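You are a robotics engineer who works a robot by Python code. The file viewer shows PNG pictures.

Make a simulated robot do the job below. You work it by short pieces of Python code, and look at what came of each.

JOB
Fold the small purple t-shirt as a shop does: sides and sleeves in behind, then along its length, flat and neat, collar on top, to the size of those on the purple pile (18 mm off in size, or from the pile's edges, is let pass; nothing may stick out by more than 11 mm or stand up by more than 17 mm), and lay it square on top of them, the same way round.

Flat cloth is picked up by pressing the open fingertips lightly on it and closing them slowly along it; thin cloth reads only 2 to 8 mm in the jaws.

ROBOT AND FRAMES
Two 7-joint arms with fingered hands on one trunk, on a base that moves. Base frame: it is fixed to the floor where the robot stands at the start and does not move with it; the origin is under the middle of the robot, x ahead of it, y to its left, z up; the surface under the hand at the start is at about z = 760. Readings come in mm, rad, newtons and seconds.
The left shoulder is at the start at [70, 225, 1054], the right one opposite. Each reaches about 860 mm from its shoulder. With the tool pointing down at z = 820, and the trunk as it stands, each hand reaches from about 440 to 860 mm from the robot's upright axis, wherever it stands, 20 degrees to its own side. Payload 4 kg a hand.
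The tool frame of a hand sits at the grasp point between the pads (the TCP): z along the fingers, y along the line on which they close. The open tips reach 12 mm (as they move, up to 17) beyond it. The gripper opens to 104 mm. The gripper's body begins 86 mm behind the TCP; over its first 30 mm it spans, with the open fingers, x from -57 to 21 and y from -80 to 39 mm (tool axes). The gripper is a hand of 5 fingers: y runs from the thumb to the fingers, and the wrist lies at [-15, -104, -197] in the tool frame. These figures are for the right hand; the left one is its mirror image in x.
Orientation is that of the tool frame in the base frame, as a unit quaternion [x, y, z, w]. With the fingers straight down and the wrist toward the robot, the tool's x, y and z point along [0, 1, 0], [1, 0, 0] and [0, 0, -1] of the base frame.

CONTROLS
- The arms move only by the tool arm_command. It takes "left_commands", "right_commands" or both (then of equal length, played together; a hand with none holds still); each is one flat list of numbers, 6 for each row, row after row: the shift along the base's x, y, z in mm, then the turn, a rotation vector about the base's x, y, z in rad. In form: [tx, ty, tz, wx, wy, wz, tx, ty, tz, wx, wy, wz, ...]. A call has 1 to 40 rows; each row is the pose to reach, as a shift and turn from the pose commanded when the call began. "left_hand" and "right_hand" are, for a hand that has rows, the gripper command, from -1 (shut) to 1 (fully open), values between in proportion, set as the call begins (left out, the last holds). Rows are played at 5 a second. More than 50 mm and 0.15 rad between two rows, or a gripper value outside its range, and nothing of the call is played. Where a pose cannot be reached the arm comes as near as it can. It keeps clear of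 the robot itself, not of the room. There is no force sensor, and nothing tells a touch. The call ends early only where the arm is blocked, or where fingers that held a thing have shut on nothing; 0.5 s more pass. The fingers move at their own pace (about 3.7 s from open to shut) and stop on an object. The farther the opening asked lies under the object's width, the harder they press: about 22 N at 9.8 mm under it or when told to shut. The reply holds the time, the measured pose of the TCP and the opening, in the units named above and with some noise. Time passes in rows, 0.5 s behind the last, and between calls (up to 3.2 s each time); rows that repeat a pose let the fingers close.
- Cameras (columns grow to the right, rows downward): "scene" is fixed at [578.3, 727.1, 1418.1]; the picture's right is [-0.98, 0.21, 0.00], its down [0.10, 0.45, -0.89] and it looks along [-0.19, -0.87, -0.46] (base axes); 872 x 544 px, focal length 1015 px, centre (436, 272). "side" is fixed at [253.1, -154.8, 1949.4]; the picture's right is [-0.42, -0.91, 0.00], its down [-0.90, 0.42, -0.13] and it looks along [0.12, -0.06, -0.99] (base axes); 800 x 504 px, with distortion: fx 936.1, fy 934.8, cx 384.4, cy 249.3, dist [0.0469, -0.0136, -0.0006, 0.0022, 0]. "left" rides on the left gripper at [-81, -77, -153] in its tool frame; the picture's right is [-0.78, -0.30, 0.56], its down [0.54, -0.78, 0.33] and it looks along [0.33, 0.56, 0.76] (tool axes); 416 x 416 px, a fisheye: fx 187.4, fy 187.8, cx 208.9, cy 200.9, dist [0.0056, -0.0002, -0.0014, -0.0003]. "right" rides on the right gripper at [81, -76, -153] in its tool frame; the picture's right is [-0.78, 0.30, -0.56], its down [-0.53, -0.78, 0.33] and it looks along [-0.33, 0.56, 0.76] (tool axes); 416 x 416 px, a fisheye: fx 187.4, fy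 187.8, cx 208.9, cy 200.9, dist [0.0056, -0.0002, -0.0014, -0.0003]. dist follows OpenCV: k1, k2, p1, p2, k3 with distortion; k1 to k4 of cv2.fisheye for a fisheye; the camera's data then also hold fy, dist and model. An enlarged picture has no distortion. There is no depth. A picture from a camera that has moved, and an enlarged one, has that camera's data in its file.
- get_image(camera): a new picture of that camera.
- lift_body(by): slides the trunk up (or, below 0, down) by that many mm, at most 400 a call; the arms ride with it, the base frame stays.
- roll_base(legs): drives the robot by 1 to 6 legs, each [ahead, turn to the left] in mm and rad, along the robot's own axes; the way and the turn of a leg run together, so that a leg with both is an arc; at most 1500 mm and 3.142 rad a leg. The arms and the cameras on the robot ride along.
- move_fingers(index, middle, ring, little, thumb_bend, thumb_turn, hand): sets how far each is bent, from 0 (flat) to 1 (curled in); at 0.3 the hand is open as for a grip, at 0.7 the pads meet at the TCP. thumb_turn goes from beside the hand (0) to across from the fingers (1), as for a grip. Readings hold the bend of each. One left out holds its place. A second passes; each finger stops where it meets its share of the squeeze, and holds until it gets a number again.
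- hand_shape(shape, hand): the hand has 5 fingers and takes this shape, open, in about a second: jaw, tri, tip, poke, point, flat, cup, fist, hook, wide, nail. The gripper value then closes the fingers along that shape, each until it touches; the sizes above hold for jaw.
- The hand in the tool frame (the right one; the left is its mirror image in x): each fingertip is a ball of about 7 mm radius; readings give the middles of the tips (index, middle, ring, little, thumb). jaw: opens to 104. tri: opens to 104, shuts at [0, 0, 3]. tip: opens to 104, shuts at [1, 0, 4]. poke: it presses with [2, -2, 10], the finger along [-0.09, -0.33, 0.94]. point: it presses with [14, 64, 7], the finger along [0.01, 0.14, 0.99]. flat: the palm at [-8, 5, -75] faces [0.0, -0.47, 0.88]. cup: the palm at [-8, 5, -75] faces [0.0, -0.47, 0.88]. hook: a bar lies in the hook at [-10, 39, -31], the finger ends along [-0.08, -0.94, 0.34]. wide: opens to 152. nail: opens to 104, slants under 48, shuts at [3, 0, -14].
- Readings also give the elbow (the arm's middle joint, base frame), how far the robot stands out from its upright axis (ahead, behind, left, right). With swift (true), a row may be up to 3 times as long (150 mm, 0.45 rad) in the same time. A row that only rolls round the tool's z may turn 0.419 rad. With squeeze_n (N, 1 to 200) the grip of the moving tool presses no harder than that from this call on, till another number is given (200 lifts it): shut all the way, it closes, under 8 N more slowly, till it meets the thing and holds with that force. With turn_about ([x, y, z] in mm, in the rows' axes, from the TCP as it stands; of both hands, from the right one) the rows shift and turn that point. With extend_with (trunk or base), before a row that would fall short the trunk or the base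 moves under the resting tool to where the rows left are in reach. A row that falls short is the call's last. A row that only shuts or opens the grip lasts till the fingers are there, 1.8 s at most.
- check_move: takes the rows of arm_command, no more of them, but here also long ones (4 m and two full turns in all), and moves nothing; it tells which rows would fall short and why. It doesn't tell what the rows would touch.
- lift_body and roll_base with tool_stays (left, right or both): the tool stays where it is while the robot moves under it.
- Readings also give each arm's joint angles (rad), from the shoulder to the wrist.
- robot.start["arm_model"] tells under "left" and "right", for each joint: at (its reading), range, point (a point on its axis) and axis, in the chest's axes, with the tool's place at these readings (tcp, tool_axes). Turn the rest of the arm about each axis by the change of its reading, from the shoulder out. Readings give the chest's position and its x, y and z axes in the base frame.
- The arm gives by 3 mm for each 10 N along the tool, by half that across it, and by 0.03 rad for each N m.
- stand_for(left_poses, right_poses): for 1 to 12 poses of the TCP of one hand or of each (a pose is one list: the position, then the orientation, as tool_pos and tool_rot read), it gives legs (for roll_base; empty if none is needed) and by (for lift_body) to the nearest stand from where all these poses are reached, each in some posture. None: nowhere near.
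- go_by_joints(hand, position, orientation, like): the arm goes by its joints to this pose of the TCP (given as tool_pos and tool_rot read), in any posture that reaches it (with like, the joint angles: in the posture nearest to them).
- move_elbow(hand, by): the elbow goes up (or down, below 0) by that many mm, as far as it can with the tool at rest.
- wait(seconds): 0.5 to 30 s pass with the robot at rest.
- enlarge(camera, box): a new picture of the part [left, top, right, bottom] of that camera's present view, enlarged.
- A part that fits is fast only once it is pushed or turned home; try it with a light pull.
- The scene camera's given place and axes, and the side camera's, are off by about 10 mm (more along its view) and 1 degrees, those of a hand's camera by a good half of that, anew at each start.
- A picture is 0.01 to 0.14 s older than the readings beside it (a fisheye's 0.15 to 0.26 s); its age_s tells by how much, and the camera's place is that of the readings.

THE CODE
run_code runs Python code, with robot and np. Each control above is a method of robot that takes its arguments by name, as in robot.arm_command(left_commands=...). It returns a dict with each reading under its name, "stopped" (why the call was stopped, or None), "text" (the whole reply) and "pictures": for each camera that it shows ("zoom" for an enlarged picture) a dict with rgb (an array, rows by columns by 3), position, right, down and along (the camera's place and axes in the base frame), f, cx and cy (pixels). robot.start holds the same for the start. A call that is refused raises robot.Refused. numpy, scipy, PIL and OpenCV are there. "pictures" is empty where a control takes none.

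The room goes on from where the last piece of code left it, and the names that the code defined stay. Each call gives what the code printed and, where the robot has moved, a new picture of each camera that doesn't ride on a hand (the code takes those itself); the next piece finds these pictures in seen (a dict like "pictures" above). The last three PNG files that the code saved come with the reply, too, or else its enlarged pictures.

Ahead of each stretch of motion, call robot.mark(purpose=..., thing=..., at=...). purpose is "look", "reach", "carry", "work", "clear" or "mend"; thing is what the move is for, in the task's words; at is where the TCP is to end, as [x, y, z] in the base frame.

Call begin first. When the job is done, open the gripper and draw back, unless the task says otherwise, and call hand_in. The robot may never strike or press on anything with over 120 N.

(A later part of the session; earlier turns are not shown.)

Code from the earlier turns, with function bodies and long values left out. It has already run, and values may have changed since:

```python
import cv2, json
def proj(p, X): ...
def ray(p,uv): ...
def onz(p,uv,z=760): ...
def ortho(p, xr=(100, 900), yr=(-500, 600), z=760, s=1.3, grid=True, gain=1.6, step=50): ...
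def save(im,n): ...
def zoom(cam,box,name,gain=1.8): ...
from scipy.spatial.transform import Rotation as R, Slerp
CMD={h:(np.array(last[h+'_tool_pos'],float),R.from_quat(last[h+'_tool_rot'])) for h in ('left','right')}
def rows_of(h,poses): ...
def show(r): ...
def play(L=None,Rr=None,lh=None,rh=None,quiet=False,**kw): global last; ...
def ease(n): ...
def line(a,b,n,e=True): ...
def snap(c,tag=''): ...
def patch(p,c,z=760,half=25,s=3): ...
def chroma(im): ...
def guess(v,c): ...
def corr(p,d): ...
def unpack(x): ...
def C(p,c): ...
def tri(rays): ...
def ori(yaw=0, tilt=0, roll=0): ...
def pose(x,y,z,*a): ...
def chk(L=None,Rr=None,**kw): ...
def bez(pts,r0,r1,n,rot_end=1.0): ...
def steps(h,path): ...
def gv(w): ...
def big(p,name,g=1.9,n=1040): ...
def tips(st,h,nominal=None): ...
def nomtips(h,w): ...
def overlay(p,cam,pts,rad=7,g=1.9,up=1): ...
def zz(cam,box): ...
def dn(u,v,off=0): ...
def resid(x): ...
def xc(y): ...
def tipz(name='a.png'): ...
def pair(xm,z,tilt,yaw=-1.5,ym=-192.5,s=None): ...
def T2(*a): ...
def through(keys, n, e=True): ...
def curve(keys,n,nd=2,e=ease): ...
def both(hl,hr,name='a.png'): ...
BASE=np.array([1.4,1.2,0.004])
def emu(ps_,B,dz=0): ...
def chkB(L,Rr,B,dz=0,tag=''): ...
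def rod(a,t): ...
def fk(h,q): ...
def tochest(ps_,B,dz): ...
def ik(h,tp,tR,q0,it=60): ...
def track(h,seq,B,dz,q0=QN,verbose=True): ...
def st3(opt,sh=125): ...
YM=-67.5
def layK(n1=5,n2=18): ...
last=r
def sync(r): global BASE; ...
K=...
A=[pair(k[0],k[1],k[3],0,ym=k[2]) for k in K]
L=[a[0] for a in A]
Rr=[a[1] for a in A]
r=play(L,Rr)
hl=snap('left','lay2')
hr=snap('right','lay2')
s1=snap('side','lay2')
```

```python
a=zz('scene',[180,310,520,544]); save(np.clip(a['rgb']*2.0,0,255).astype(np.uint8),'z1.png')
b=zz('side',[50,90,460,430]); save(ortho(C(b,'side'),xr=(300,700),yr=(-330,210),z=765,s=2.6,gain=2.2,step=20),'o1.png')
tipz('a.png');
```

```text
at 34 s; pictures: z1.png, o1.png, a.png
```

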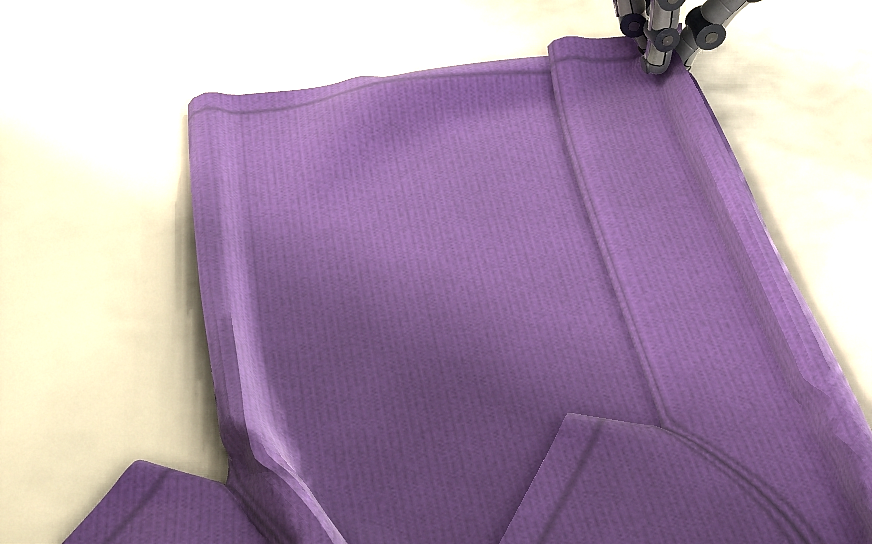

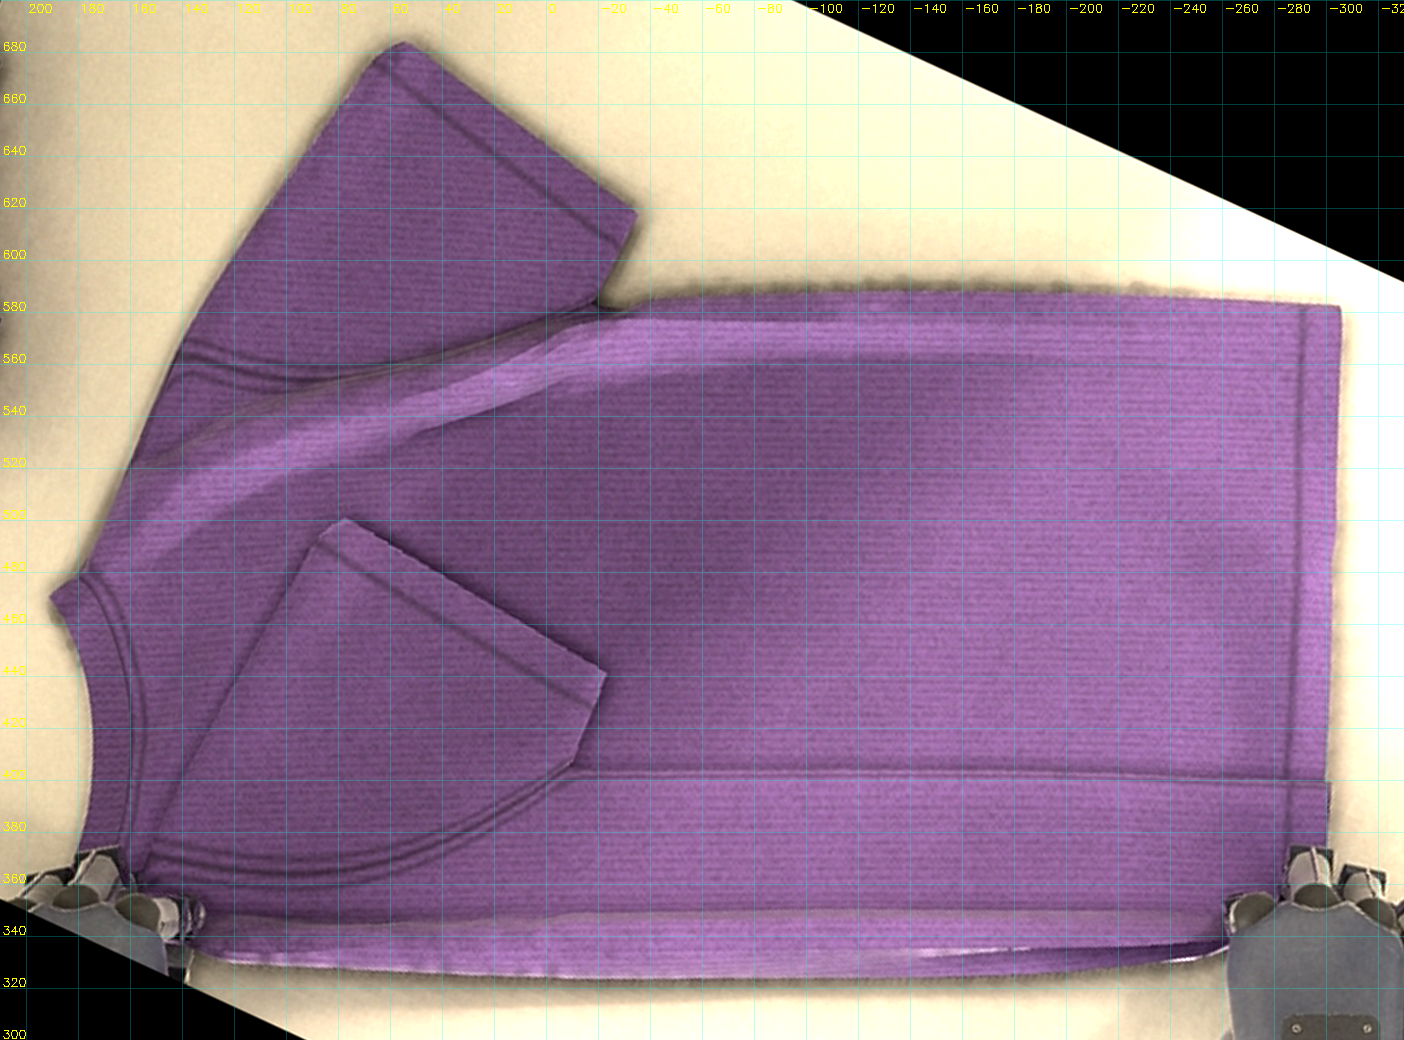

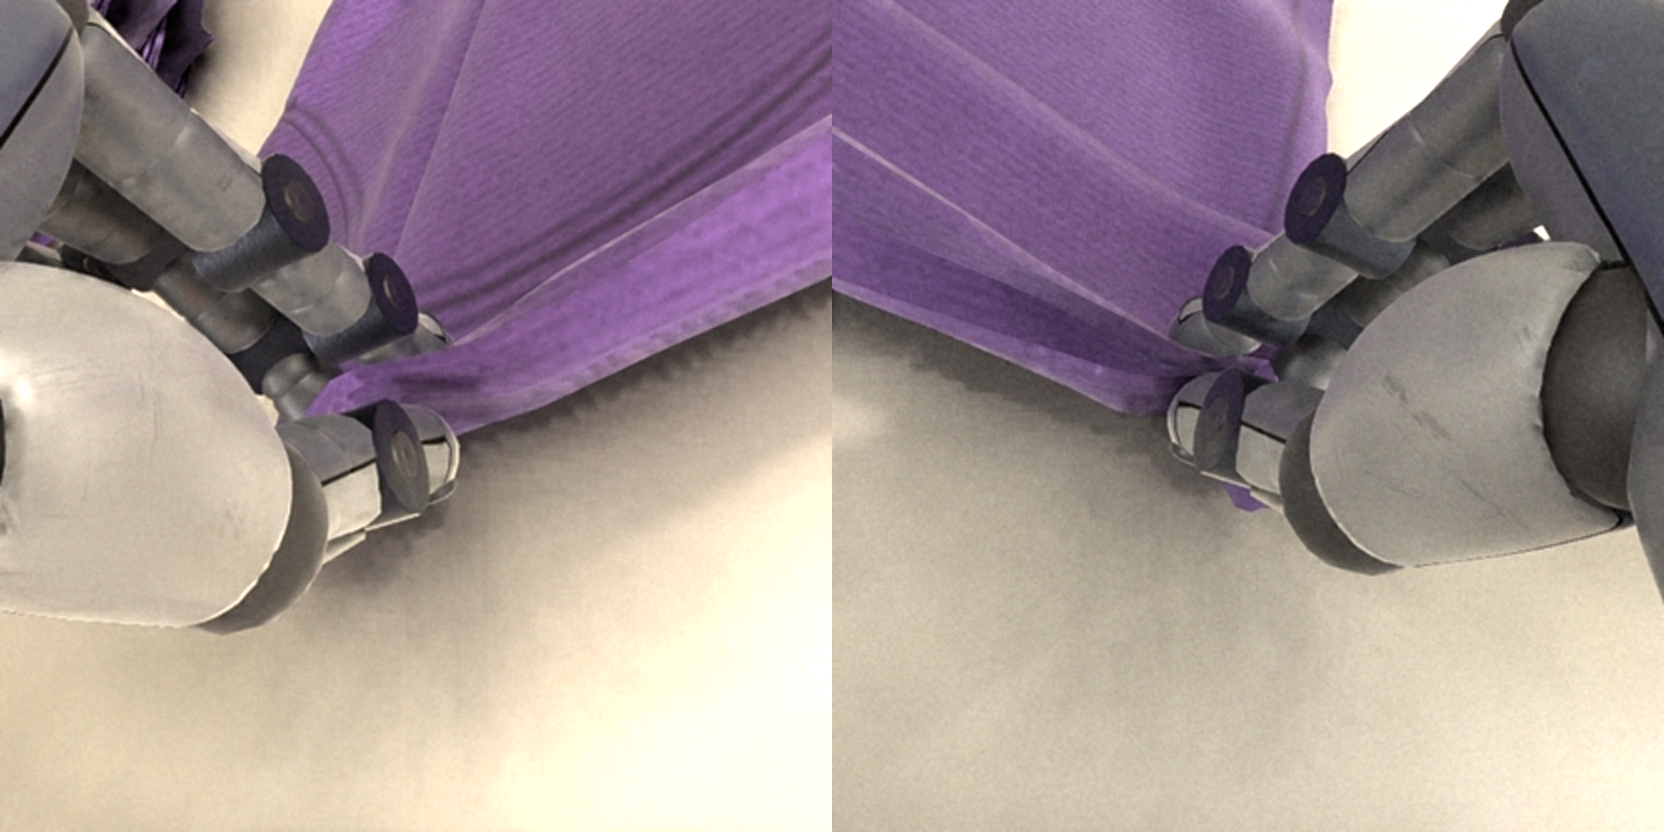

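```python
K=np.array([[340,783,21],[336,783,18],[332,784,15],[328,785,12],[325,786,9],[322,788,6],[321,793,4],[324,805,2],[335,822,0],[355,840,0]],float)
A=[pair(*k,0,ym=YM) for k in K]; L=[a[0] for a in A]; Rr=[a[1] for a in A]
t=chk(L,Rr)
if t.startswith('every'):
    robot.mark(purpose='clear',thing='purple t-shirt, first side fold',at=[355,140,840])
    r=play(L,Rr,lh=gv(36),rh=gv(36))
    a=zz('scene',[180,310,580,544]); save(np.clip(a['rgb']*2.0,0,255).astype(np.uint8),'z1.png')
    b=zz('side',[50,90,470,450]); save(ortho(C(b,'side'),xr=(280,700),yr=(-330,210),z=765,s=2.6,gain=2.2,step=20),'o1.png')
    hl=snap('left','rel1'); hr=snap('right','rel1'); both(hl,hr)
```

```text
every row is in reach
left fingertips at the last pose, as now bent (base frame): [[358.0, 134.0, 835.0], [356.0, 153.0, 836.0], [354.0, 168.0, 839.0], [356.0, 184.0, 852.0], [343.0, 141.0, 836.0]]
right fingertips at the last pose, as now bent (base frame): [[358.0, -267.0, 836.0], [356.0, -287.0, 837.0], [353.0, -302.0, 841.0], [356.0, -318.0, 853.0], [345.0, -274.0, 838.0]]
left pos [354.4 141.  839.5] err [-0.6  0.9 -0.5] [0. 0. 0.] w 36.7 q [1.363, 0.853, -1.436, 2.332, 0.815, -1.567, 1.438] elb [197.0, 461.0, 1010.0]
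right pos [ 353.9 -274.8  841.2] err [-1.1  0.3  1.2] [ 0.001 -0.001 -0.003] w 37.1 q [-0.517, 2.313, 0.169, 2.34, 0.829, -0.642, 1.693] elb [99.0, -466.0, 1241.0]
stopped None clock 36.6 chest [-99.8, -0.1, 1060.0]
at 37 s; pictures: scene, side, z1.png, o1.png, a.png
```

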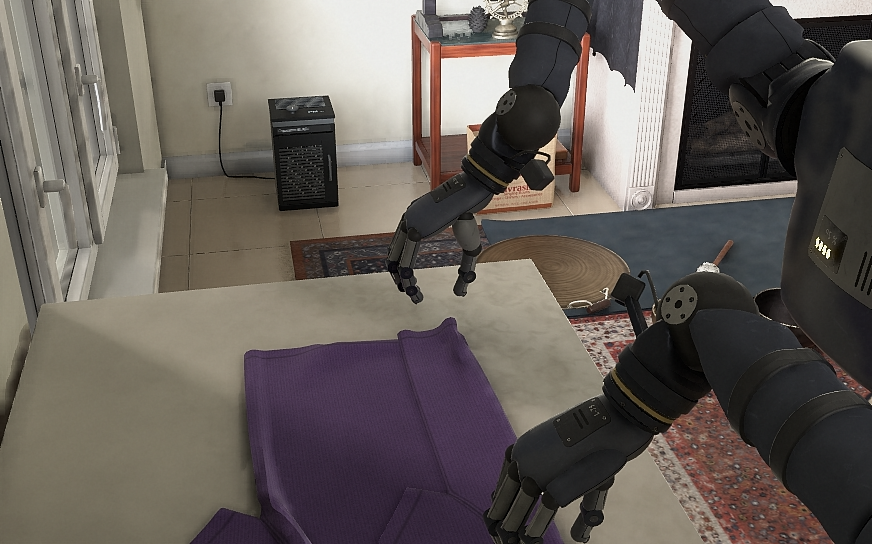

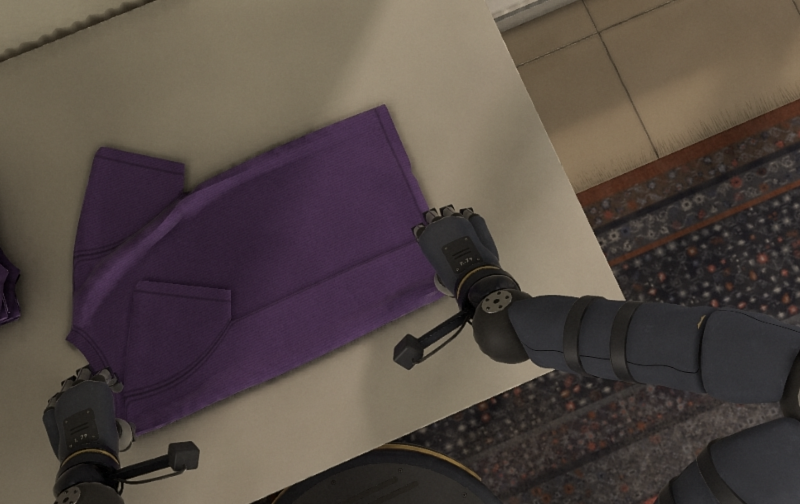

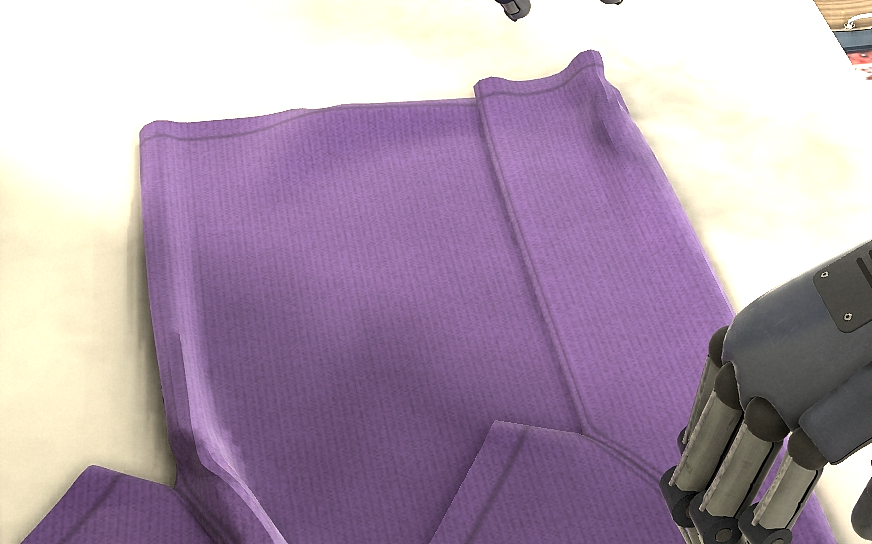

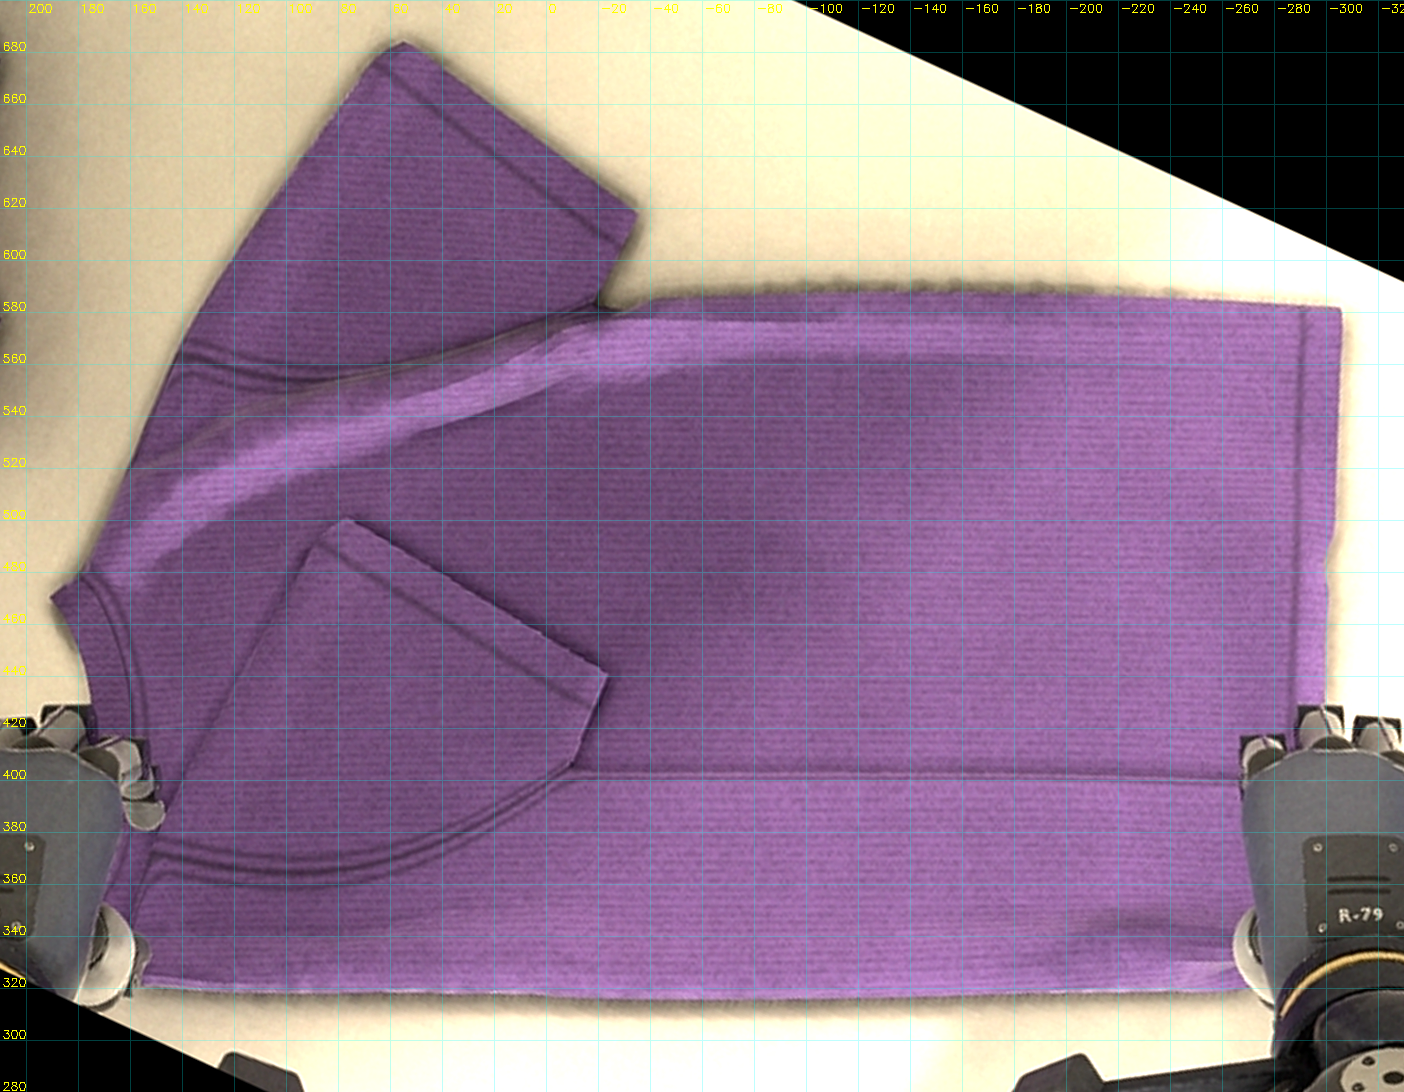

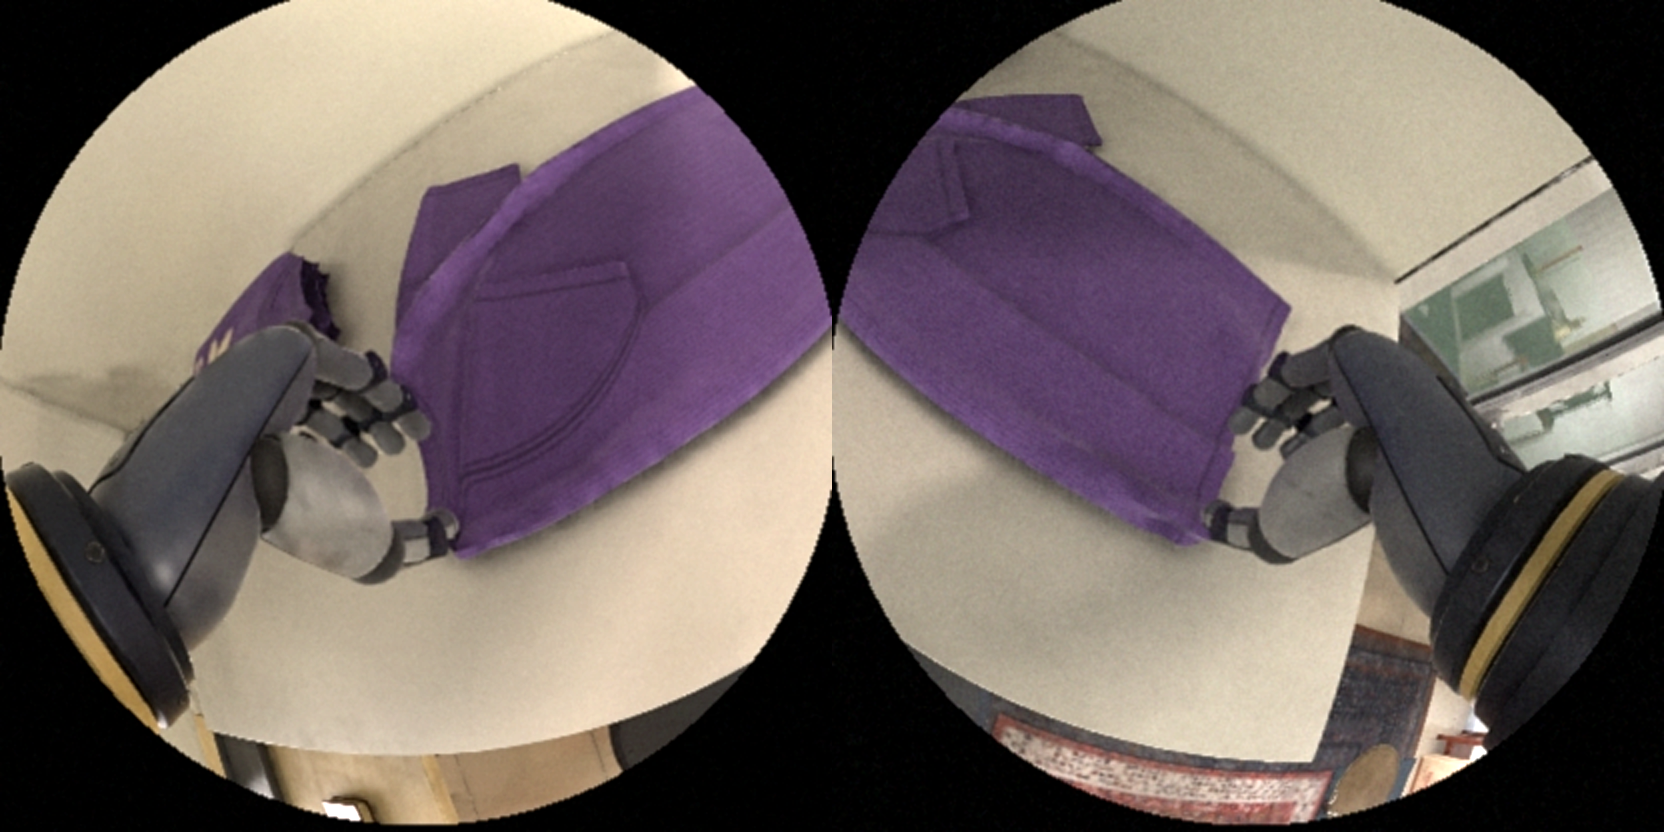

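```python
B=[-99.8,-0.1,0]
seqL=[pose(636,43,830,-36),pose(636,43,771,-36),pose(520,58,880,0,10),pose(410,67,792,31,20)]
seqR=[pose(558,-278,860),pose(558,-278,771),pose(520,-278,810,0,10),pose(478,-278,787,0,25)]
chk(seqL,seqR)
oL=track('left',seqL,B,0,last['left_joint angles']); oR=track('right',seqR,B,0)
qa=np.array(last['right_joint angles']); qb=oR[0][0]
for t in np.linspace(0,1,7):
    p,Rm,pts,_=fk('right',qa*(1-t)+qb*t); print(np.round(p+[-99.8,0,1064]),np.round(Rm[:,2],2),np.round(pts[3]+[-99.8,0,1059]))
```

```text
every row is in reach
left fingertips at the last pose, as now bent (base frame): [[433.0, 75.0, 797.0], [426.0, 90.0, 797.0], [415.0, 103.0, 801.0], [406.0, 116.0, 813.0], [389.0, 56.0, 781.0]]
right fingertips at the last pose, as now bent (base frame): [[501.0, -272.0, 795.0], [501.0, -289.0, 795.0], [501.0, -306.0, 799.0], [496.0, -321.0, 811.0], [455.0, -278.0, 774.0]]
l [636.  43. 830.] err 0.0 margin 0.62 j 2 [ 1.43  0.21 -1.35  0.84  1.36 -0.97 -0.03] elb [394. 276. -47.] wr [660. 117. -37.]
l [636.  43. 771.] err 0.0 margin 0.59 j 2 [ 1.33  0.19 -1.32  0.78  1.31 -0.89 -0.07] elb [389. 268. -80.] wr [660. 117. -96.]
l [520.  58. 880.] err 0.0 margin 0.63 j 6 [ 1.52  0.49 -1.51  1.76  0.74 -1.38  1.33] elb [370. 362. -20.] wr [483.  73.  -8.]
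l [410.  67. 792.] err 0.0 margin 0.24 j 6 [ 1.75  0.14 -2.13  1.97  0.86 -1.77  2.46] elb [396. 256.  42.] wr [ 360.   -5. -122.]
r [ 558. -278.  860.] err 0.0 margin 0.83 j 6 [ 1.39  0.86 -1.31  1.54  1.05 -1.18  0.71] elb [ 296. -463.  -40.] wr [ 553. -293.   -6.]
r [ 558. -278.  771.] err 0.0 margin 0.98 j 6 [ 1.22  0.84 -1.33  1.5   0.92 -1.03  0.75] elb [ 291. -459.  -79.] wr [ 553. -293.  -95.]
r [ 520. -278.  810.] err 0.0 margin 0.69 j 4 [ 1.17  1.02 -1.28  1.82  0.71 -1.02  0.96] elb [ 247. -495.  -74.] wr [ 483. -293.  -78.]
r [ 478. -278.  787.] err 0.0 margin 0.45 j 4 [ 0.89  1.15 -1.23  2.06  0.15 -0.91  1.34] elb [ 192. -519.  -95.] wr [ 400. -293. -142.]
[ 354. -276.  840.] [ 0.  0. -1.] [  99. -466. 1240.]
[ 389. -399.  882.] [ 0.15 -0.03 -0.99] [  21. -515. 1204.]
[ 394. -476.  877.] [ 0.19  0.   -0.98] [ -21. -545. 1134.]
[ 412. -487.  840.] [ 0.17  0.1  -0.98] [ -13. -555. 1057.]
[ 455. -440.  810.] [ 0.1   0.18 -0.98] [  40. -543. 1000.]
[ 510. -360.  815.] [ 0.03  0.16 -0.99] [ 118. -512.  985.]
[ 558. -278.  860.] [ 0. -0. -1.] [ 196. -463. 1019.]
at 37 s; pictures: scene, side
```

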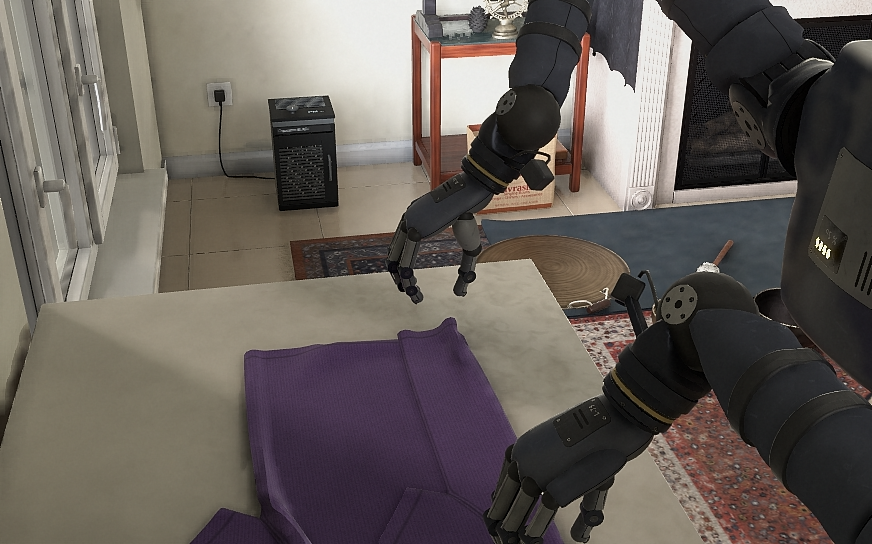

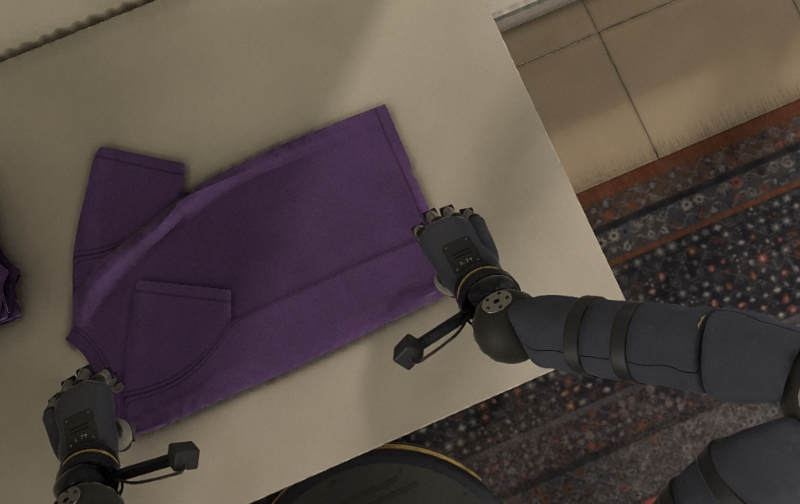

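```python
L=bez([CMD['left'][0],[480,110,880],[636,43,870],[636,43,796]],CMD['left'][1],ori(-36),11,0.85)
Rr=bez([CMD['right'][0],[450,-276,865],[560,-278,860],[560,-278,796]],CMD['right'][1],ori(0),11)
print(steps('left',L),steps('right',Rr))
robot.mark(purpose='reach',thing='purple t-shirt, far sleeve cuff and far hem corner',at=[636,43,771])
r=play(L,Rr,lh=gv(36),rh=gv(32))
a,b=tipz('a.png')
hl=snap('left','hov2'); hr=snap('right','hov2'); both(hl,hr,'b.png')
c=zz('scene',[220,300,360,390]); save(np.clip(c['rgb']*2.0,0,255).astype(np.uint8),'z1.png')
```

```text
(np.float64(38.4), 0.086) (np.float64(27.4), 0.0)
left pos [635.3  43.6 795.9] err [-0.7  0.6 -0.1] [-0.002 -0.001  0.   ] w 36.7 q [1.365, 0.204, -1.332, 0.819, 1.321, -0.929, -0.049] elb [291.0, 273.0, 993.0]
right pos [ 559.3 -278.1  796.7] err [-0.7 -0.1  0.7] [ 0.001 -0.001 -0.003] w 32.0 q [-1.11, 2.517, 0.583, 1.511, 1.354, -0.478, 1.107] elb [224.0, -409.0, 1162.0]
stopped None clock 39.4 chest [-99.9, -0.2, 1059.7]
at 39 s; pictures: scene, side, a.png, b.png, z1.png
```

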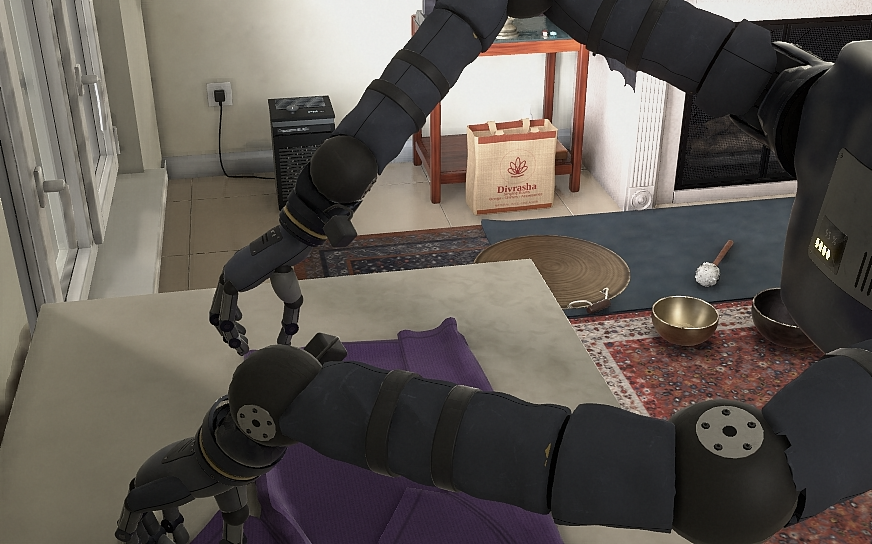

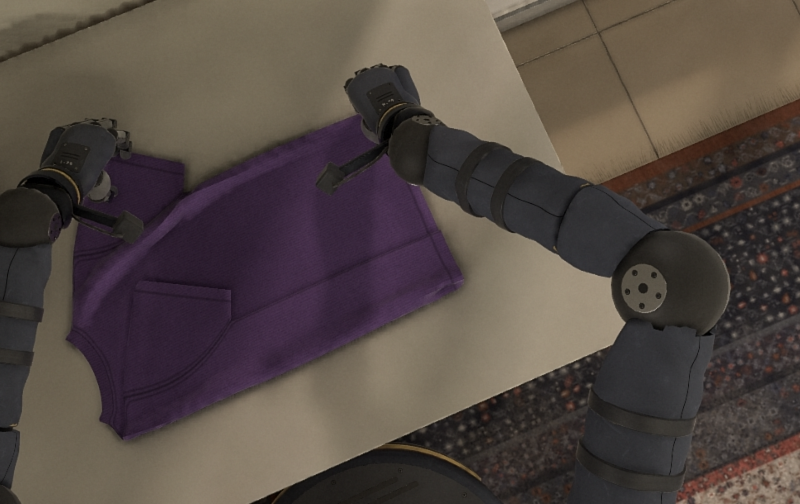

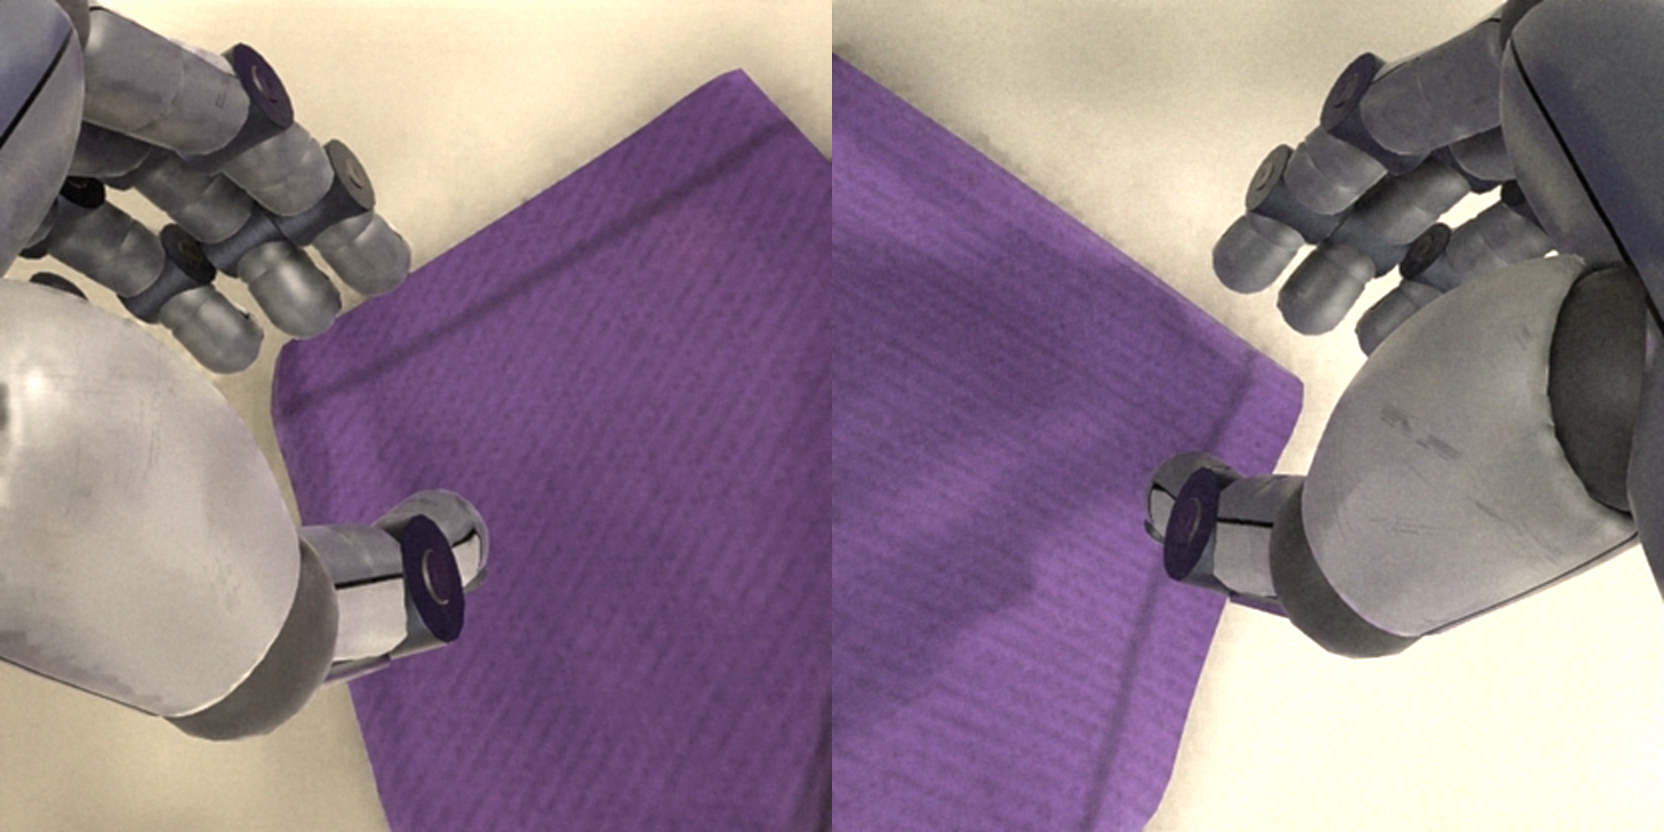

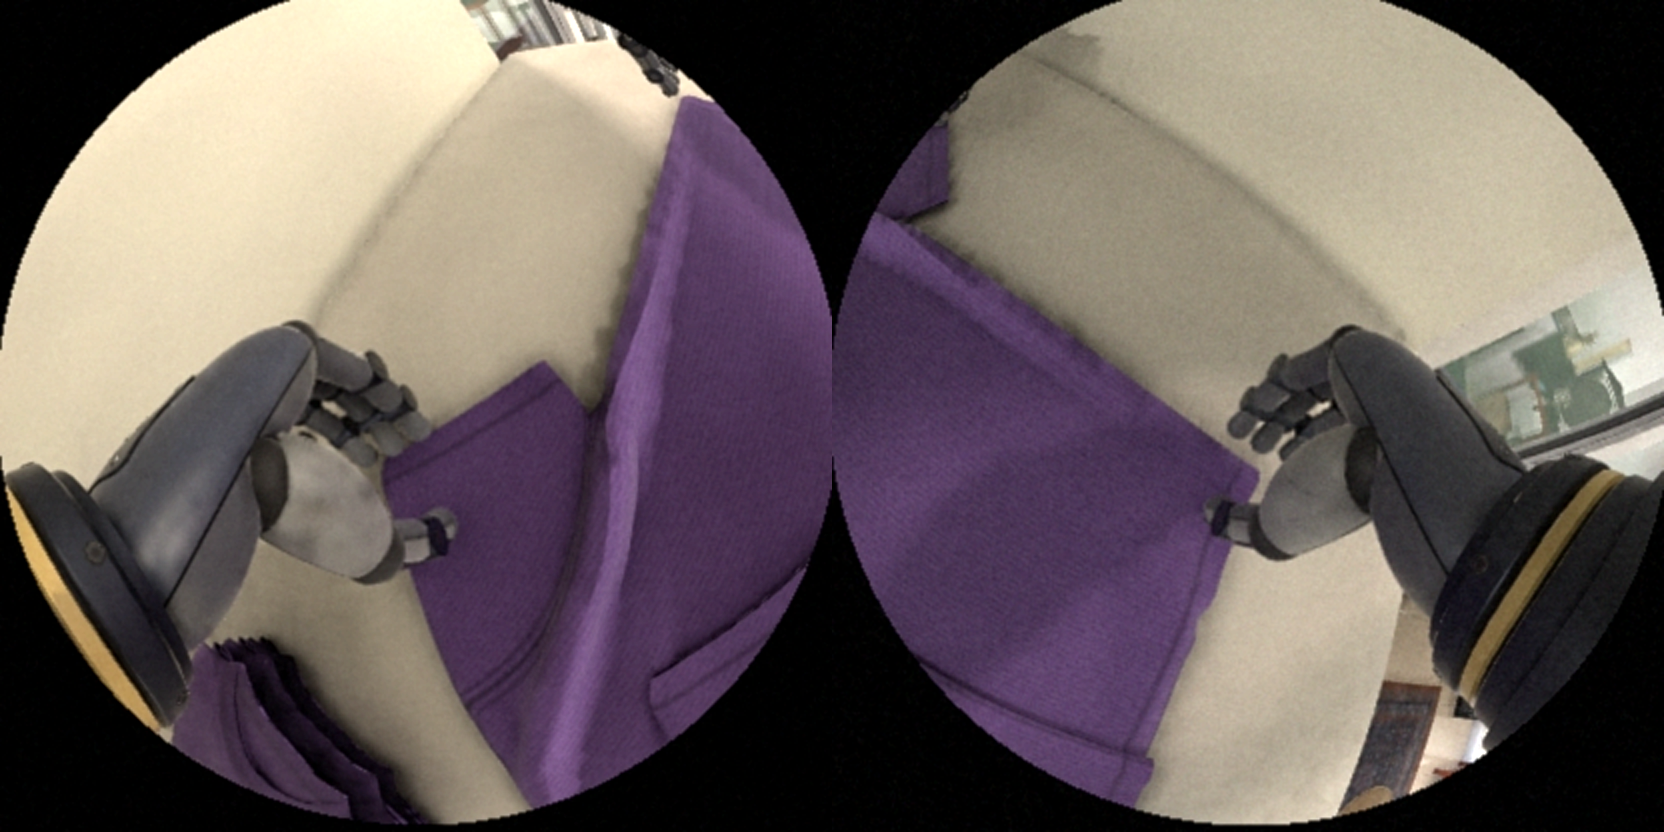

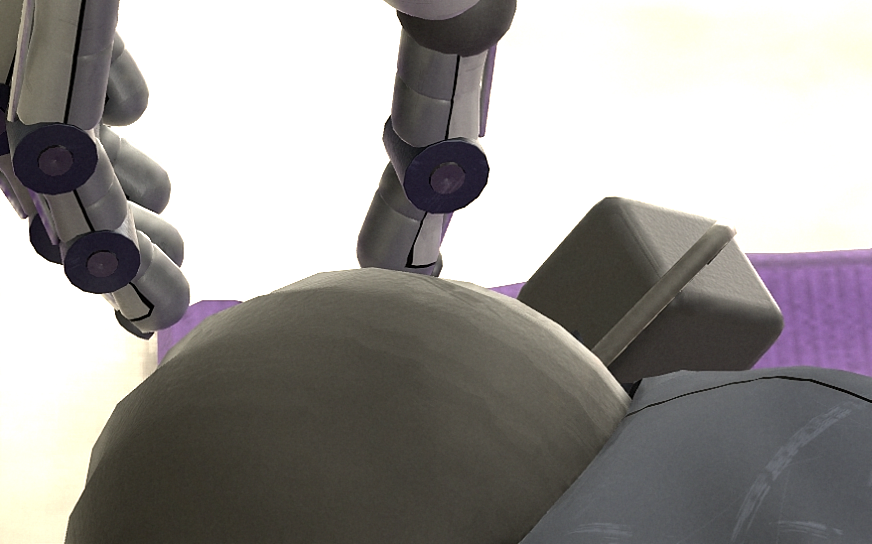

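```python
def crop(p,cam,c,half=70,z=765,s=5,gain=2.0,marks=()):
    xr=(int(c[0]-half),int(c[0]+half)); yr=(int(c[1]-half),int(c[1]+half))
    im=ortho(C(p,cam),xr=xr,yr=yr,z=z,s=s,gain=gain,step=20)
    for m in marks: cv2.circle(im,(int((yr[1]-m[1])*s),int((xr[1]-m[0])*s)),int(7*s),(0,255,0),1)
    return im
def foot(h,ps_,w): return np.array(ps_[0])+ps_[1].apply(nomtips(h,w))
pL=pose(636,43,771,-36); pR=pose(559,-278,771)
save(np.hstack([crop(a,'left',pL[0],marks=foot('left',pL,36.7)),crop(b,'right',pR[0],gain=1.5,marks=foot('right',pR,32))]),'a.png')
s1=snap('side','hov2'); zb=zz('side',[50,90,490,460]); save(ortho(C(zb,'side'),xr=(280,700),yr=(-330,210),z=765,s=2.6,gain=2.2,step=20),'o1.png')
t=chk(line(CMD['left'],pL,4),line(CMD['right'],pR,4))
```

```text
every row is in reach
left fingertips at the last pose, as now bent (base frame): [[652.0, 24.0, 767.0], [663.0, 37.0, 767.0], [671.0, 51.0, 771.0], [683.0, 62.0, 783.0], [614.0, 59.0, 768.0]]
right fingertips at the last pose, as now bent (base frame): [[581.0, -272.0, 768.0], [581.0, -289.0, 768.0], [582.0, -306.0, 772.0], [584.0, -321.0, 785.0], [534.0, -278.0, 769.0]]
at 39 s; pictures: scene, side, a.png, o1.png
```

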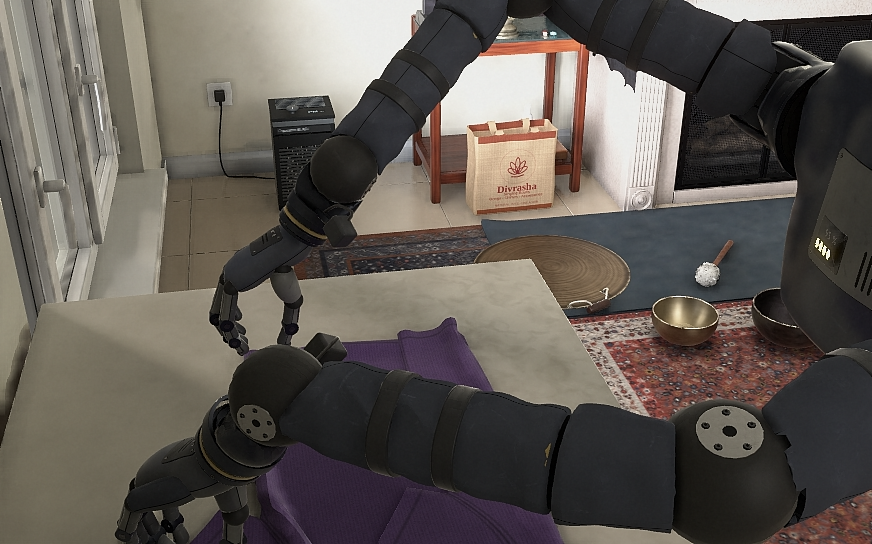

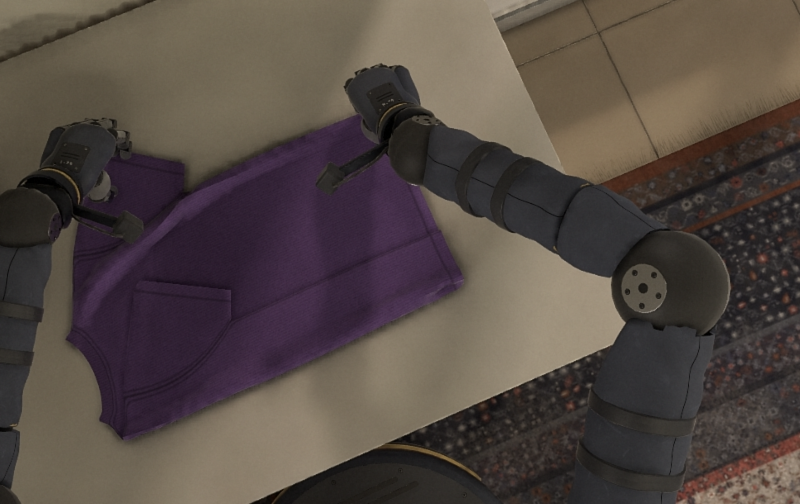

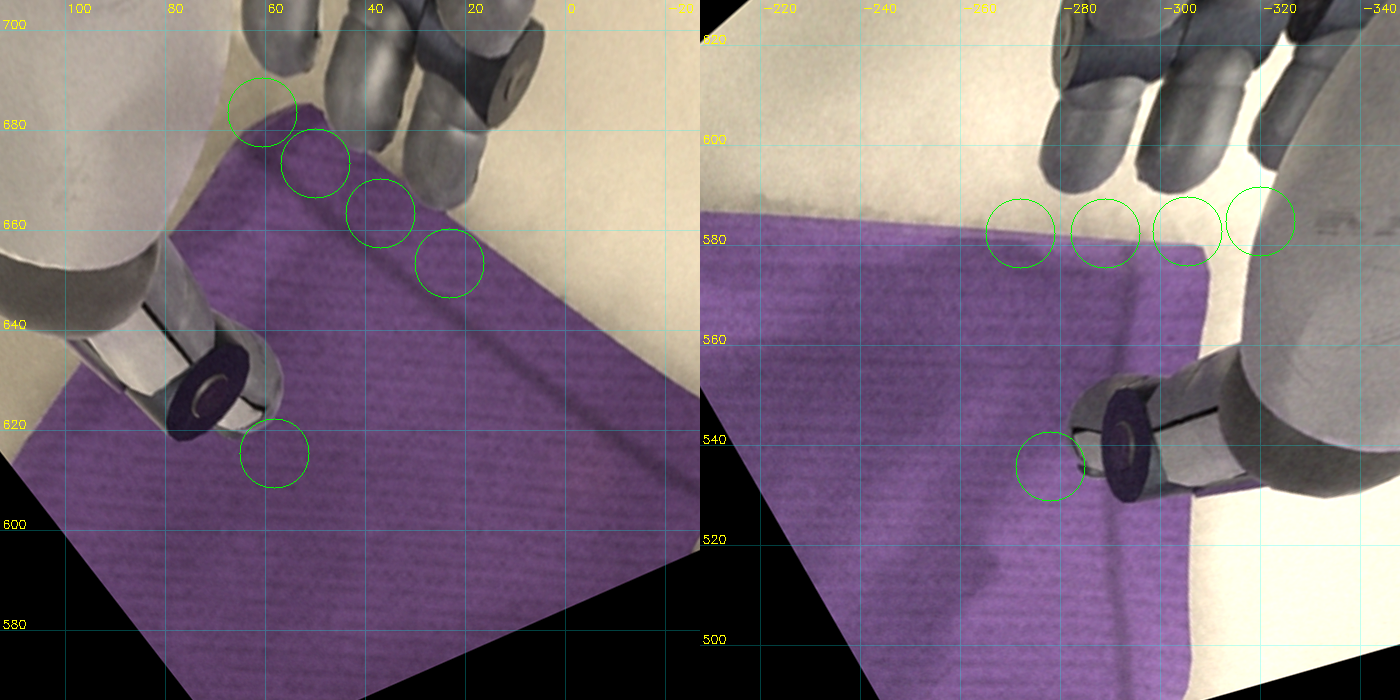

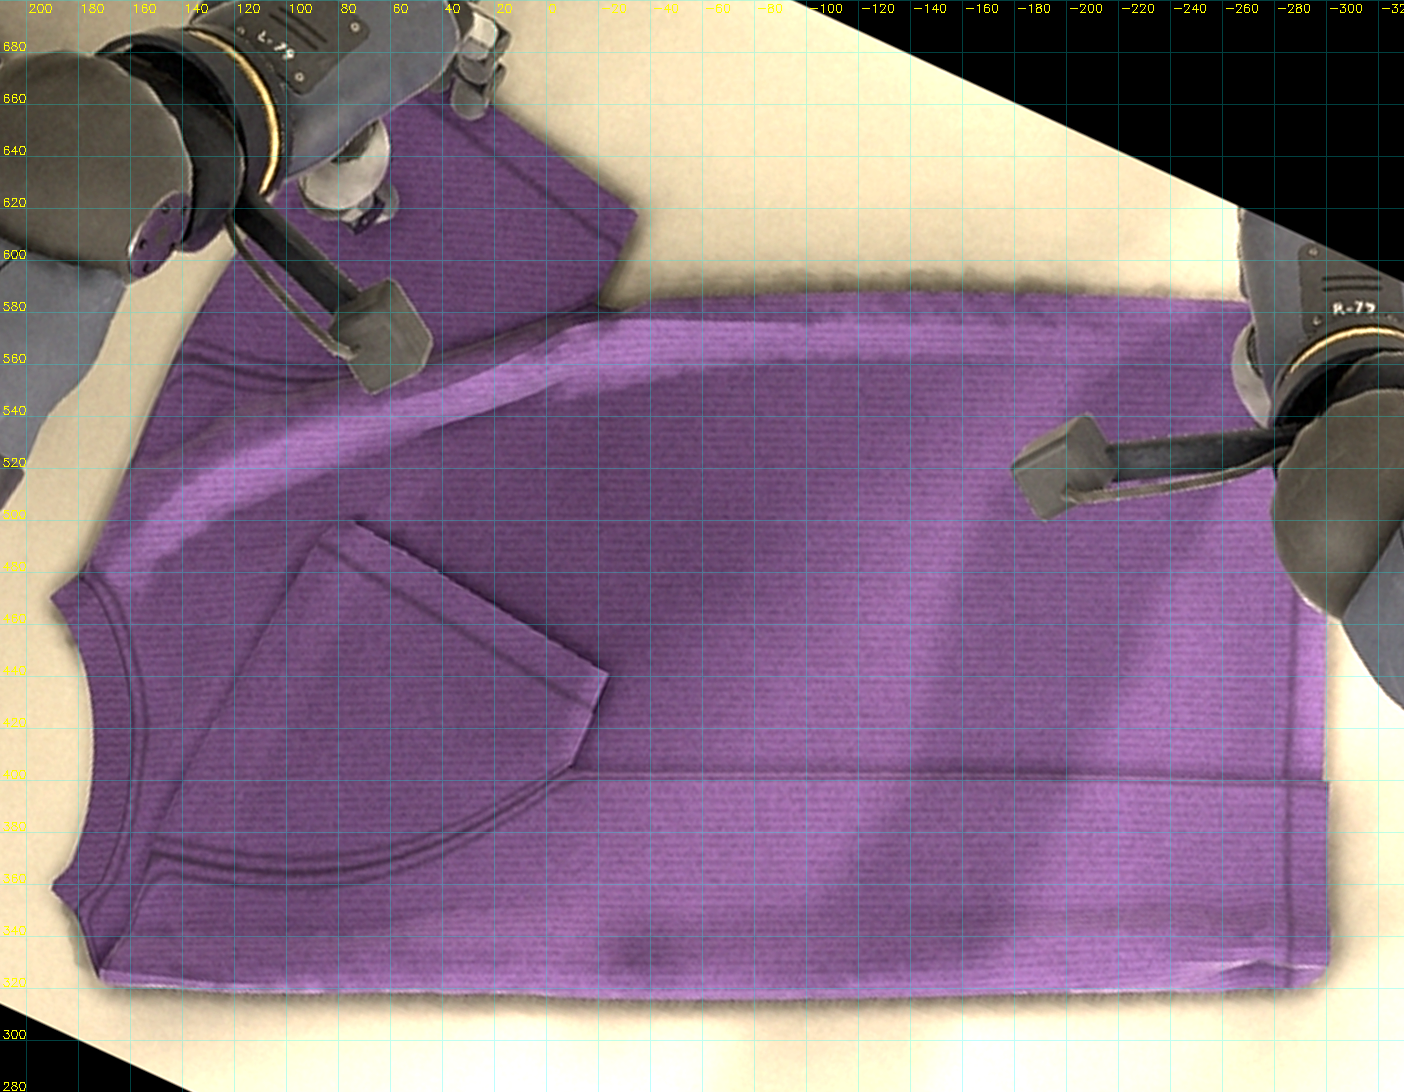

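```python
pL=pose(636,43,771,-36); pR=pose(558,-279,770.5)
r=play(line(CMD['left'],pL,4),line(CMD['right'],pR,4))
r=play([CMD['left']]*7,[CMD['right']]*7,lh=-1,rh=-1)
for h in('left','right'): print(r[h+'_fingertips'],r[h+'_bend'])
a,b=tipz('a.png')
hl=snap('left','g2'); hr=snap('right','g2'); both(hl,hr,'b.png')
def top(name='o1.png',box=[50,90,490,460],xr=(280,700),yr=(-330,210),z=765,s=2.6):
    zb=zz('side',box); save(ortho(C(zb,'side'),xr=xr,yr=yr,z=z,s=s,gain=2.2,step=20),name); return zb
top();
```

```text
left pos [635.6  43.6 773.4] err [-0.4  0.6  2.4] [-0.003 -0.004  0.002] w 36.7 q [1.342, 0.194, -1.365, 0.789, 1.339, -0.874, -0.065] elb [290.0, 270.0, 985.0]
right pos [ 557.4 -278.4  772.8] err [-0.6  0.6  2.3] [ 0.001 -0.001  0.   ] w 32.4 q [-1.164, 2.522, 0.579, 1.499, 1.269, -0.45, 1.183] elb [230.0, -407.0, 1149.0]
stopped None clock 40.7 chest [-100.6, 0.1, 1060.0]
left pos [634.7  43.4 774.3] err [-1.3  0.4  3.3] [-0.001 -0.003  0.002] w 0.0 q [1.342, 0.195, -1.365, 0.791, 1.34, -0.878, -0.065] elb [290.0, 270.0, 985.0]
right pos [ 556.6 -278.8  773.5] err [-1.4  0.2  3. ] [ 0.001 -0.004  0.   ] w 0.0 q [-1.162, 2.522, 0.579, 1.501, 1.265, -0.452, 1.185] elb [230.0, -407.0, 1149.0]
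stopped None clock 44.0 chest [-101.1, -0.0, 1059.8]
[[-6.7, 4.3, 4.5], [11.0, 3.7, 3.7], [27.2, -0.1, -0.2], [43.3, 1.8, -11.9], [1.0, -8.9, 3.6]] [0.69, 0.71, 0.72, 0.72, 0.7, 1.0]
[[6.1, 6.1, 5.1], [-12.1, 3.8, 5.1], [-28.3, -1.0, 0.4], [-42.9, 2.1, -12.2], [0.1, -7.4, 4.0]] [0.68, 0.71, 0.72, 0.72, 0.7, 1.0]
at 44 s; pictures: scene, side, a.png, b.png, o1.png
```

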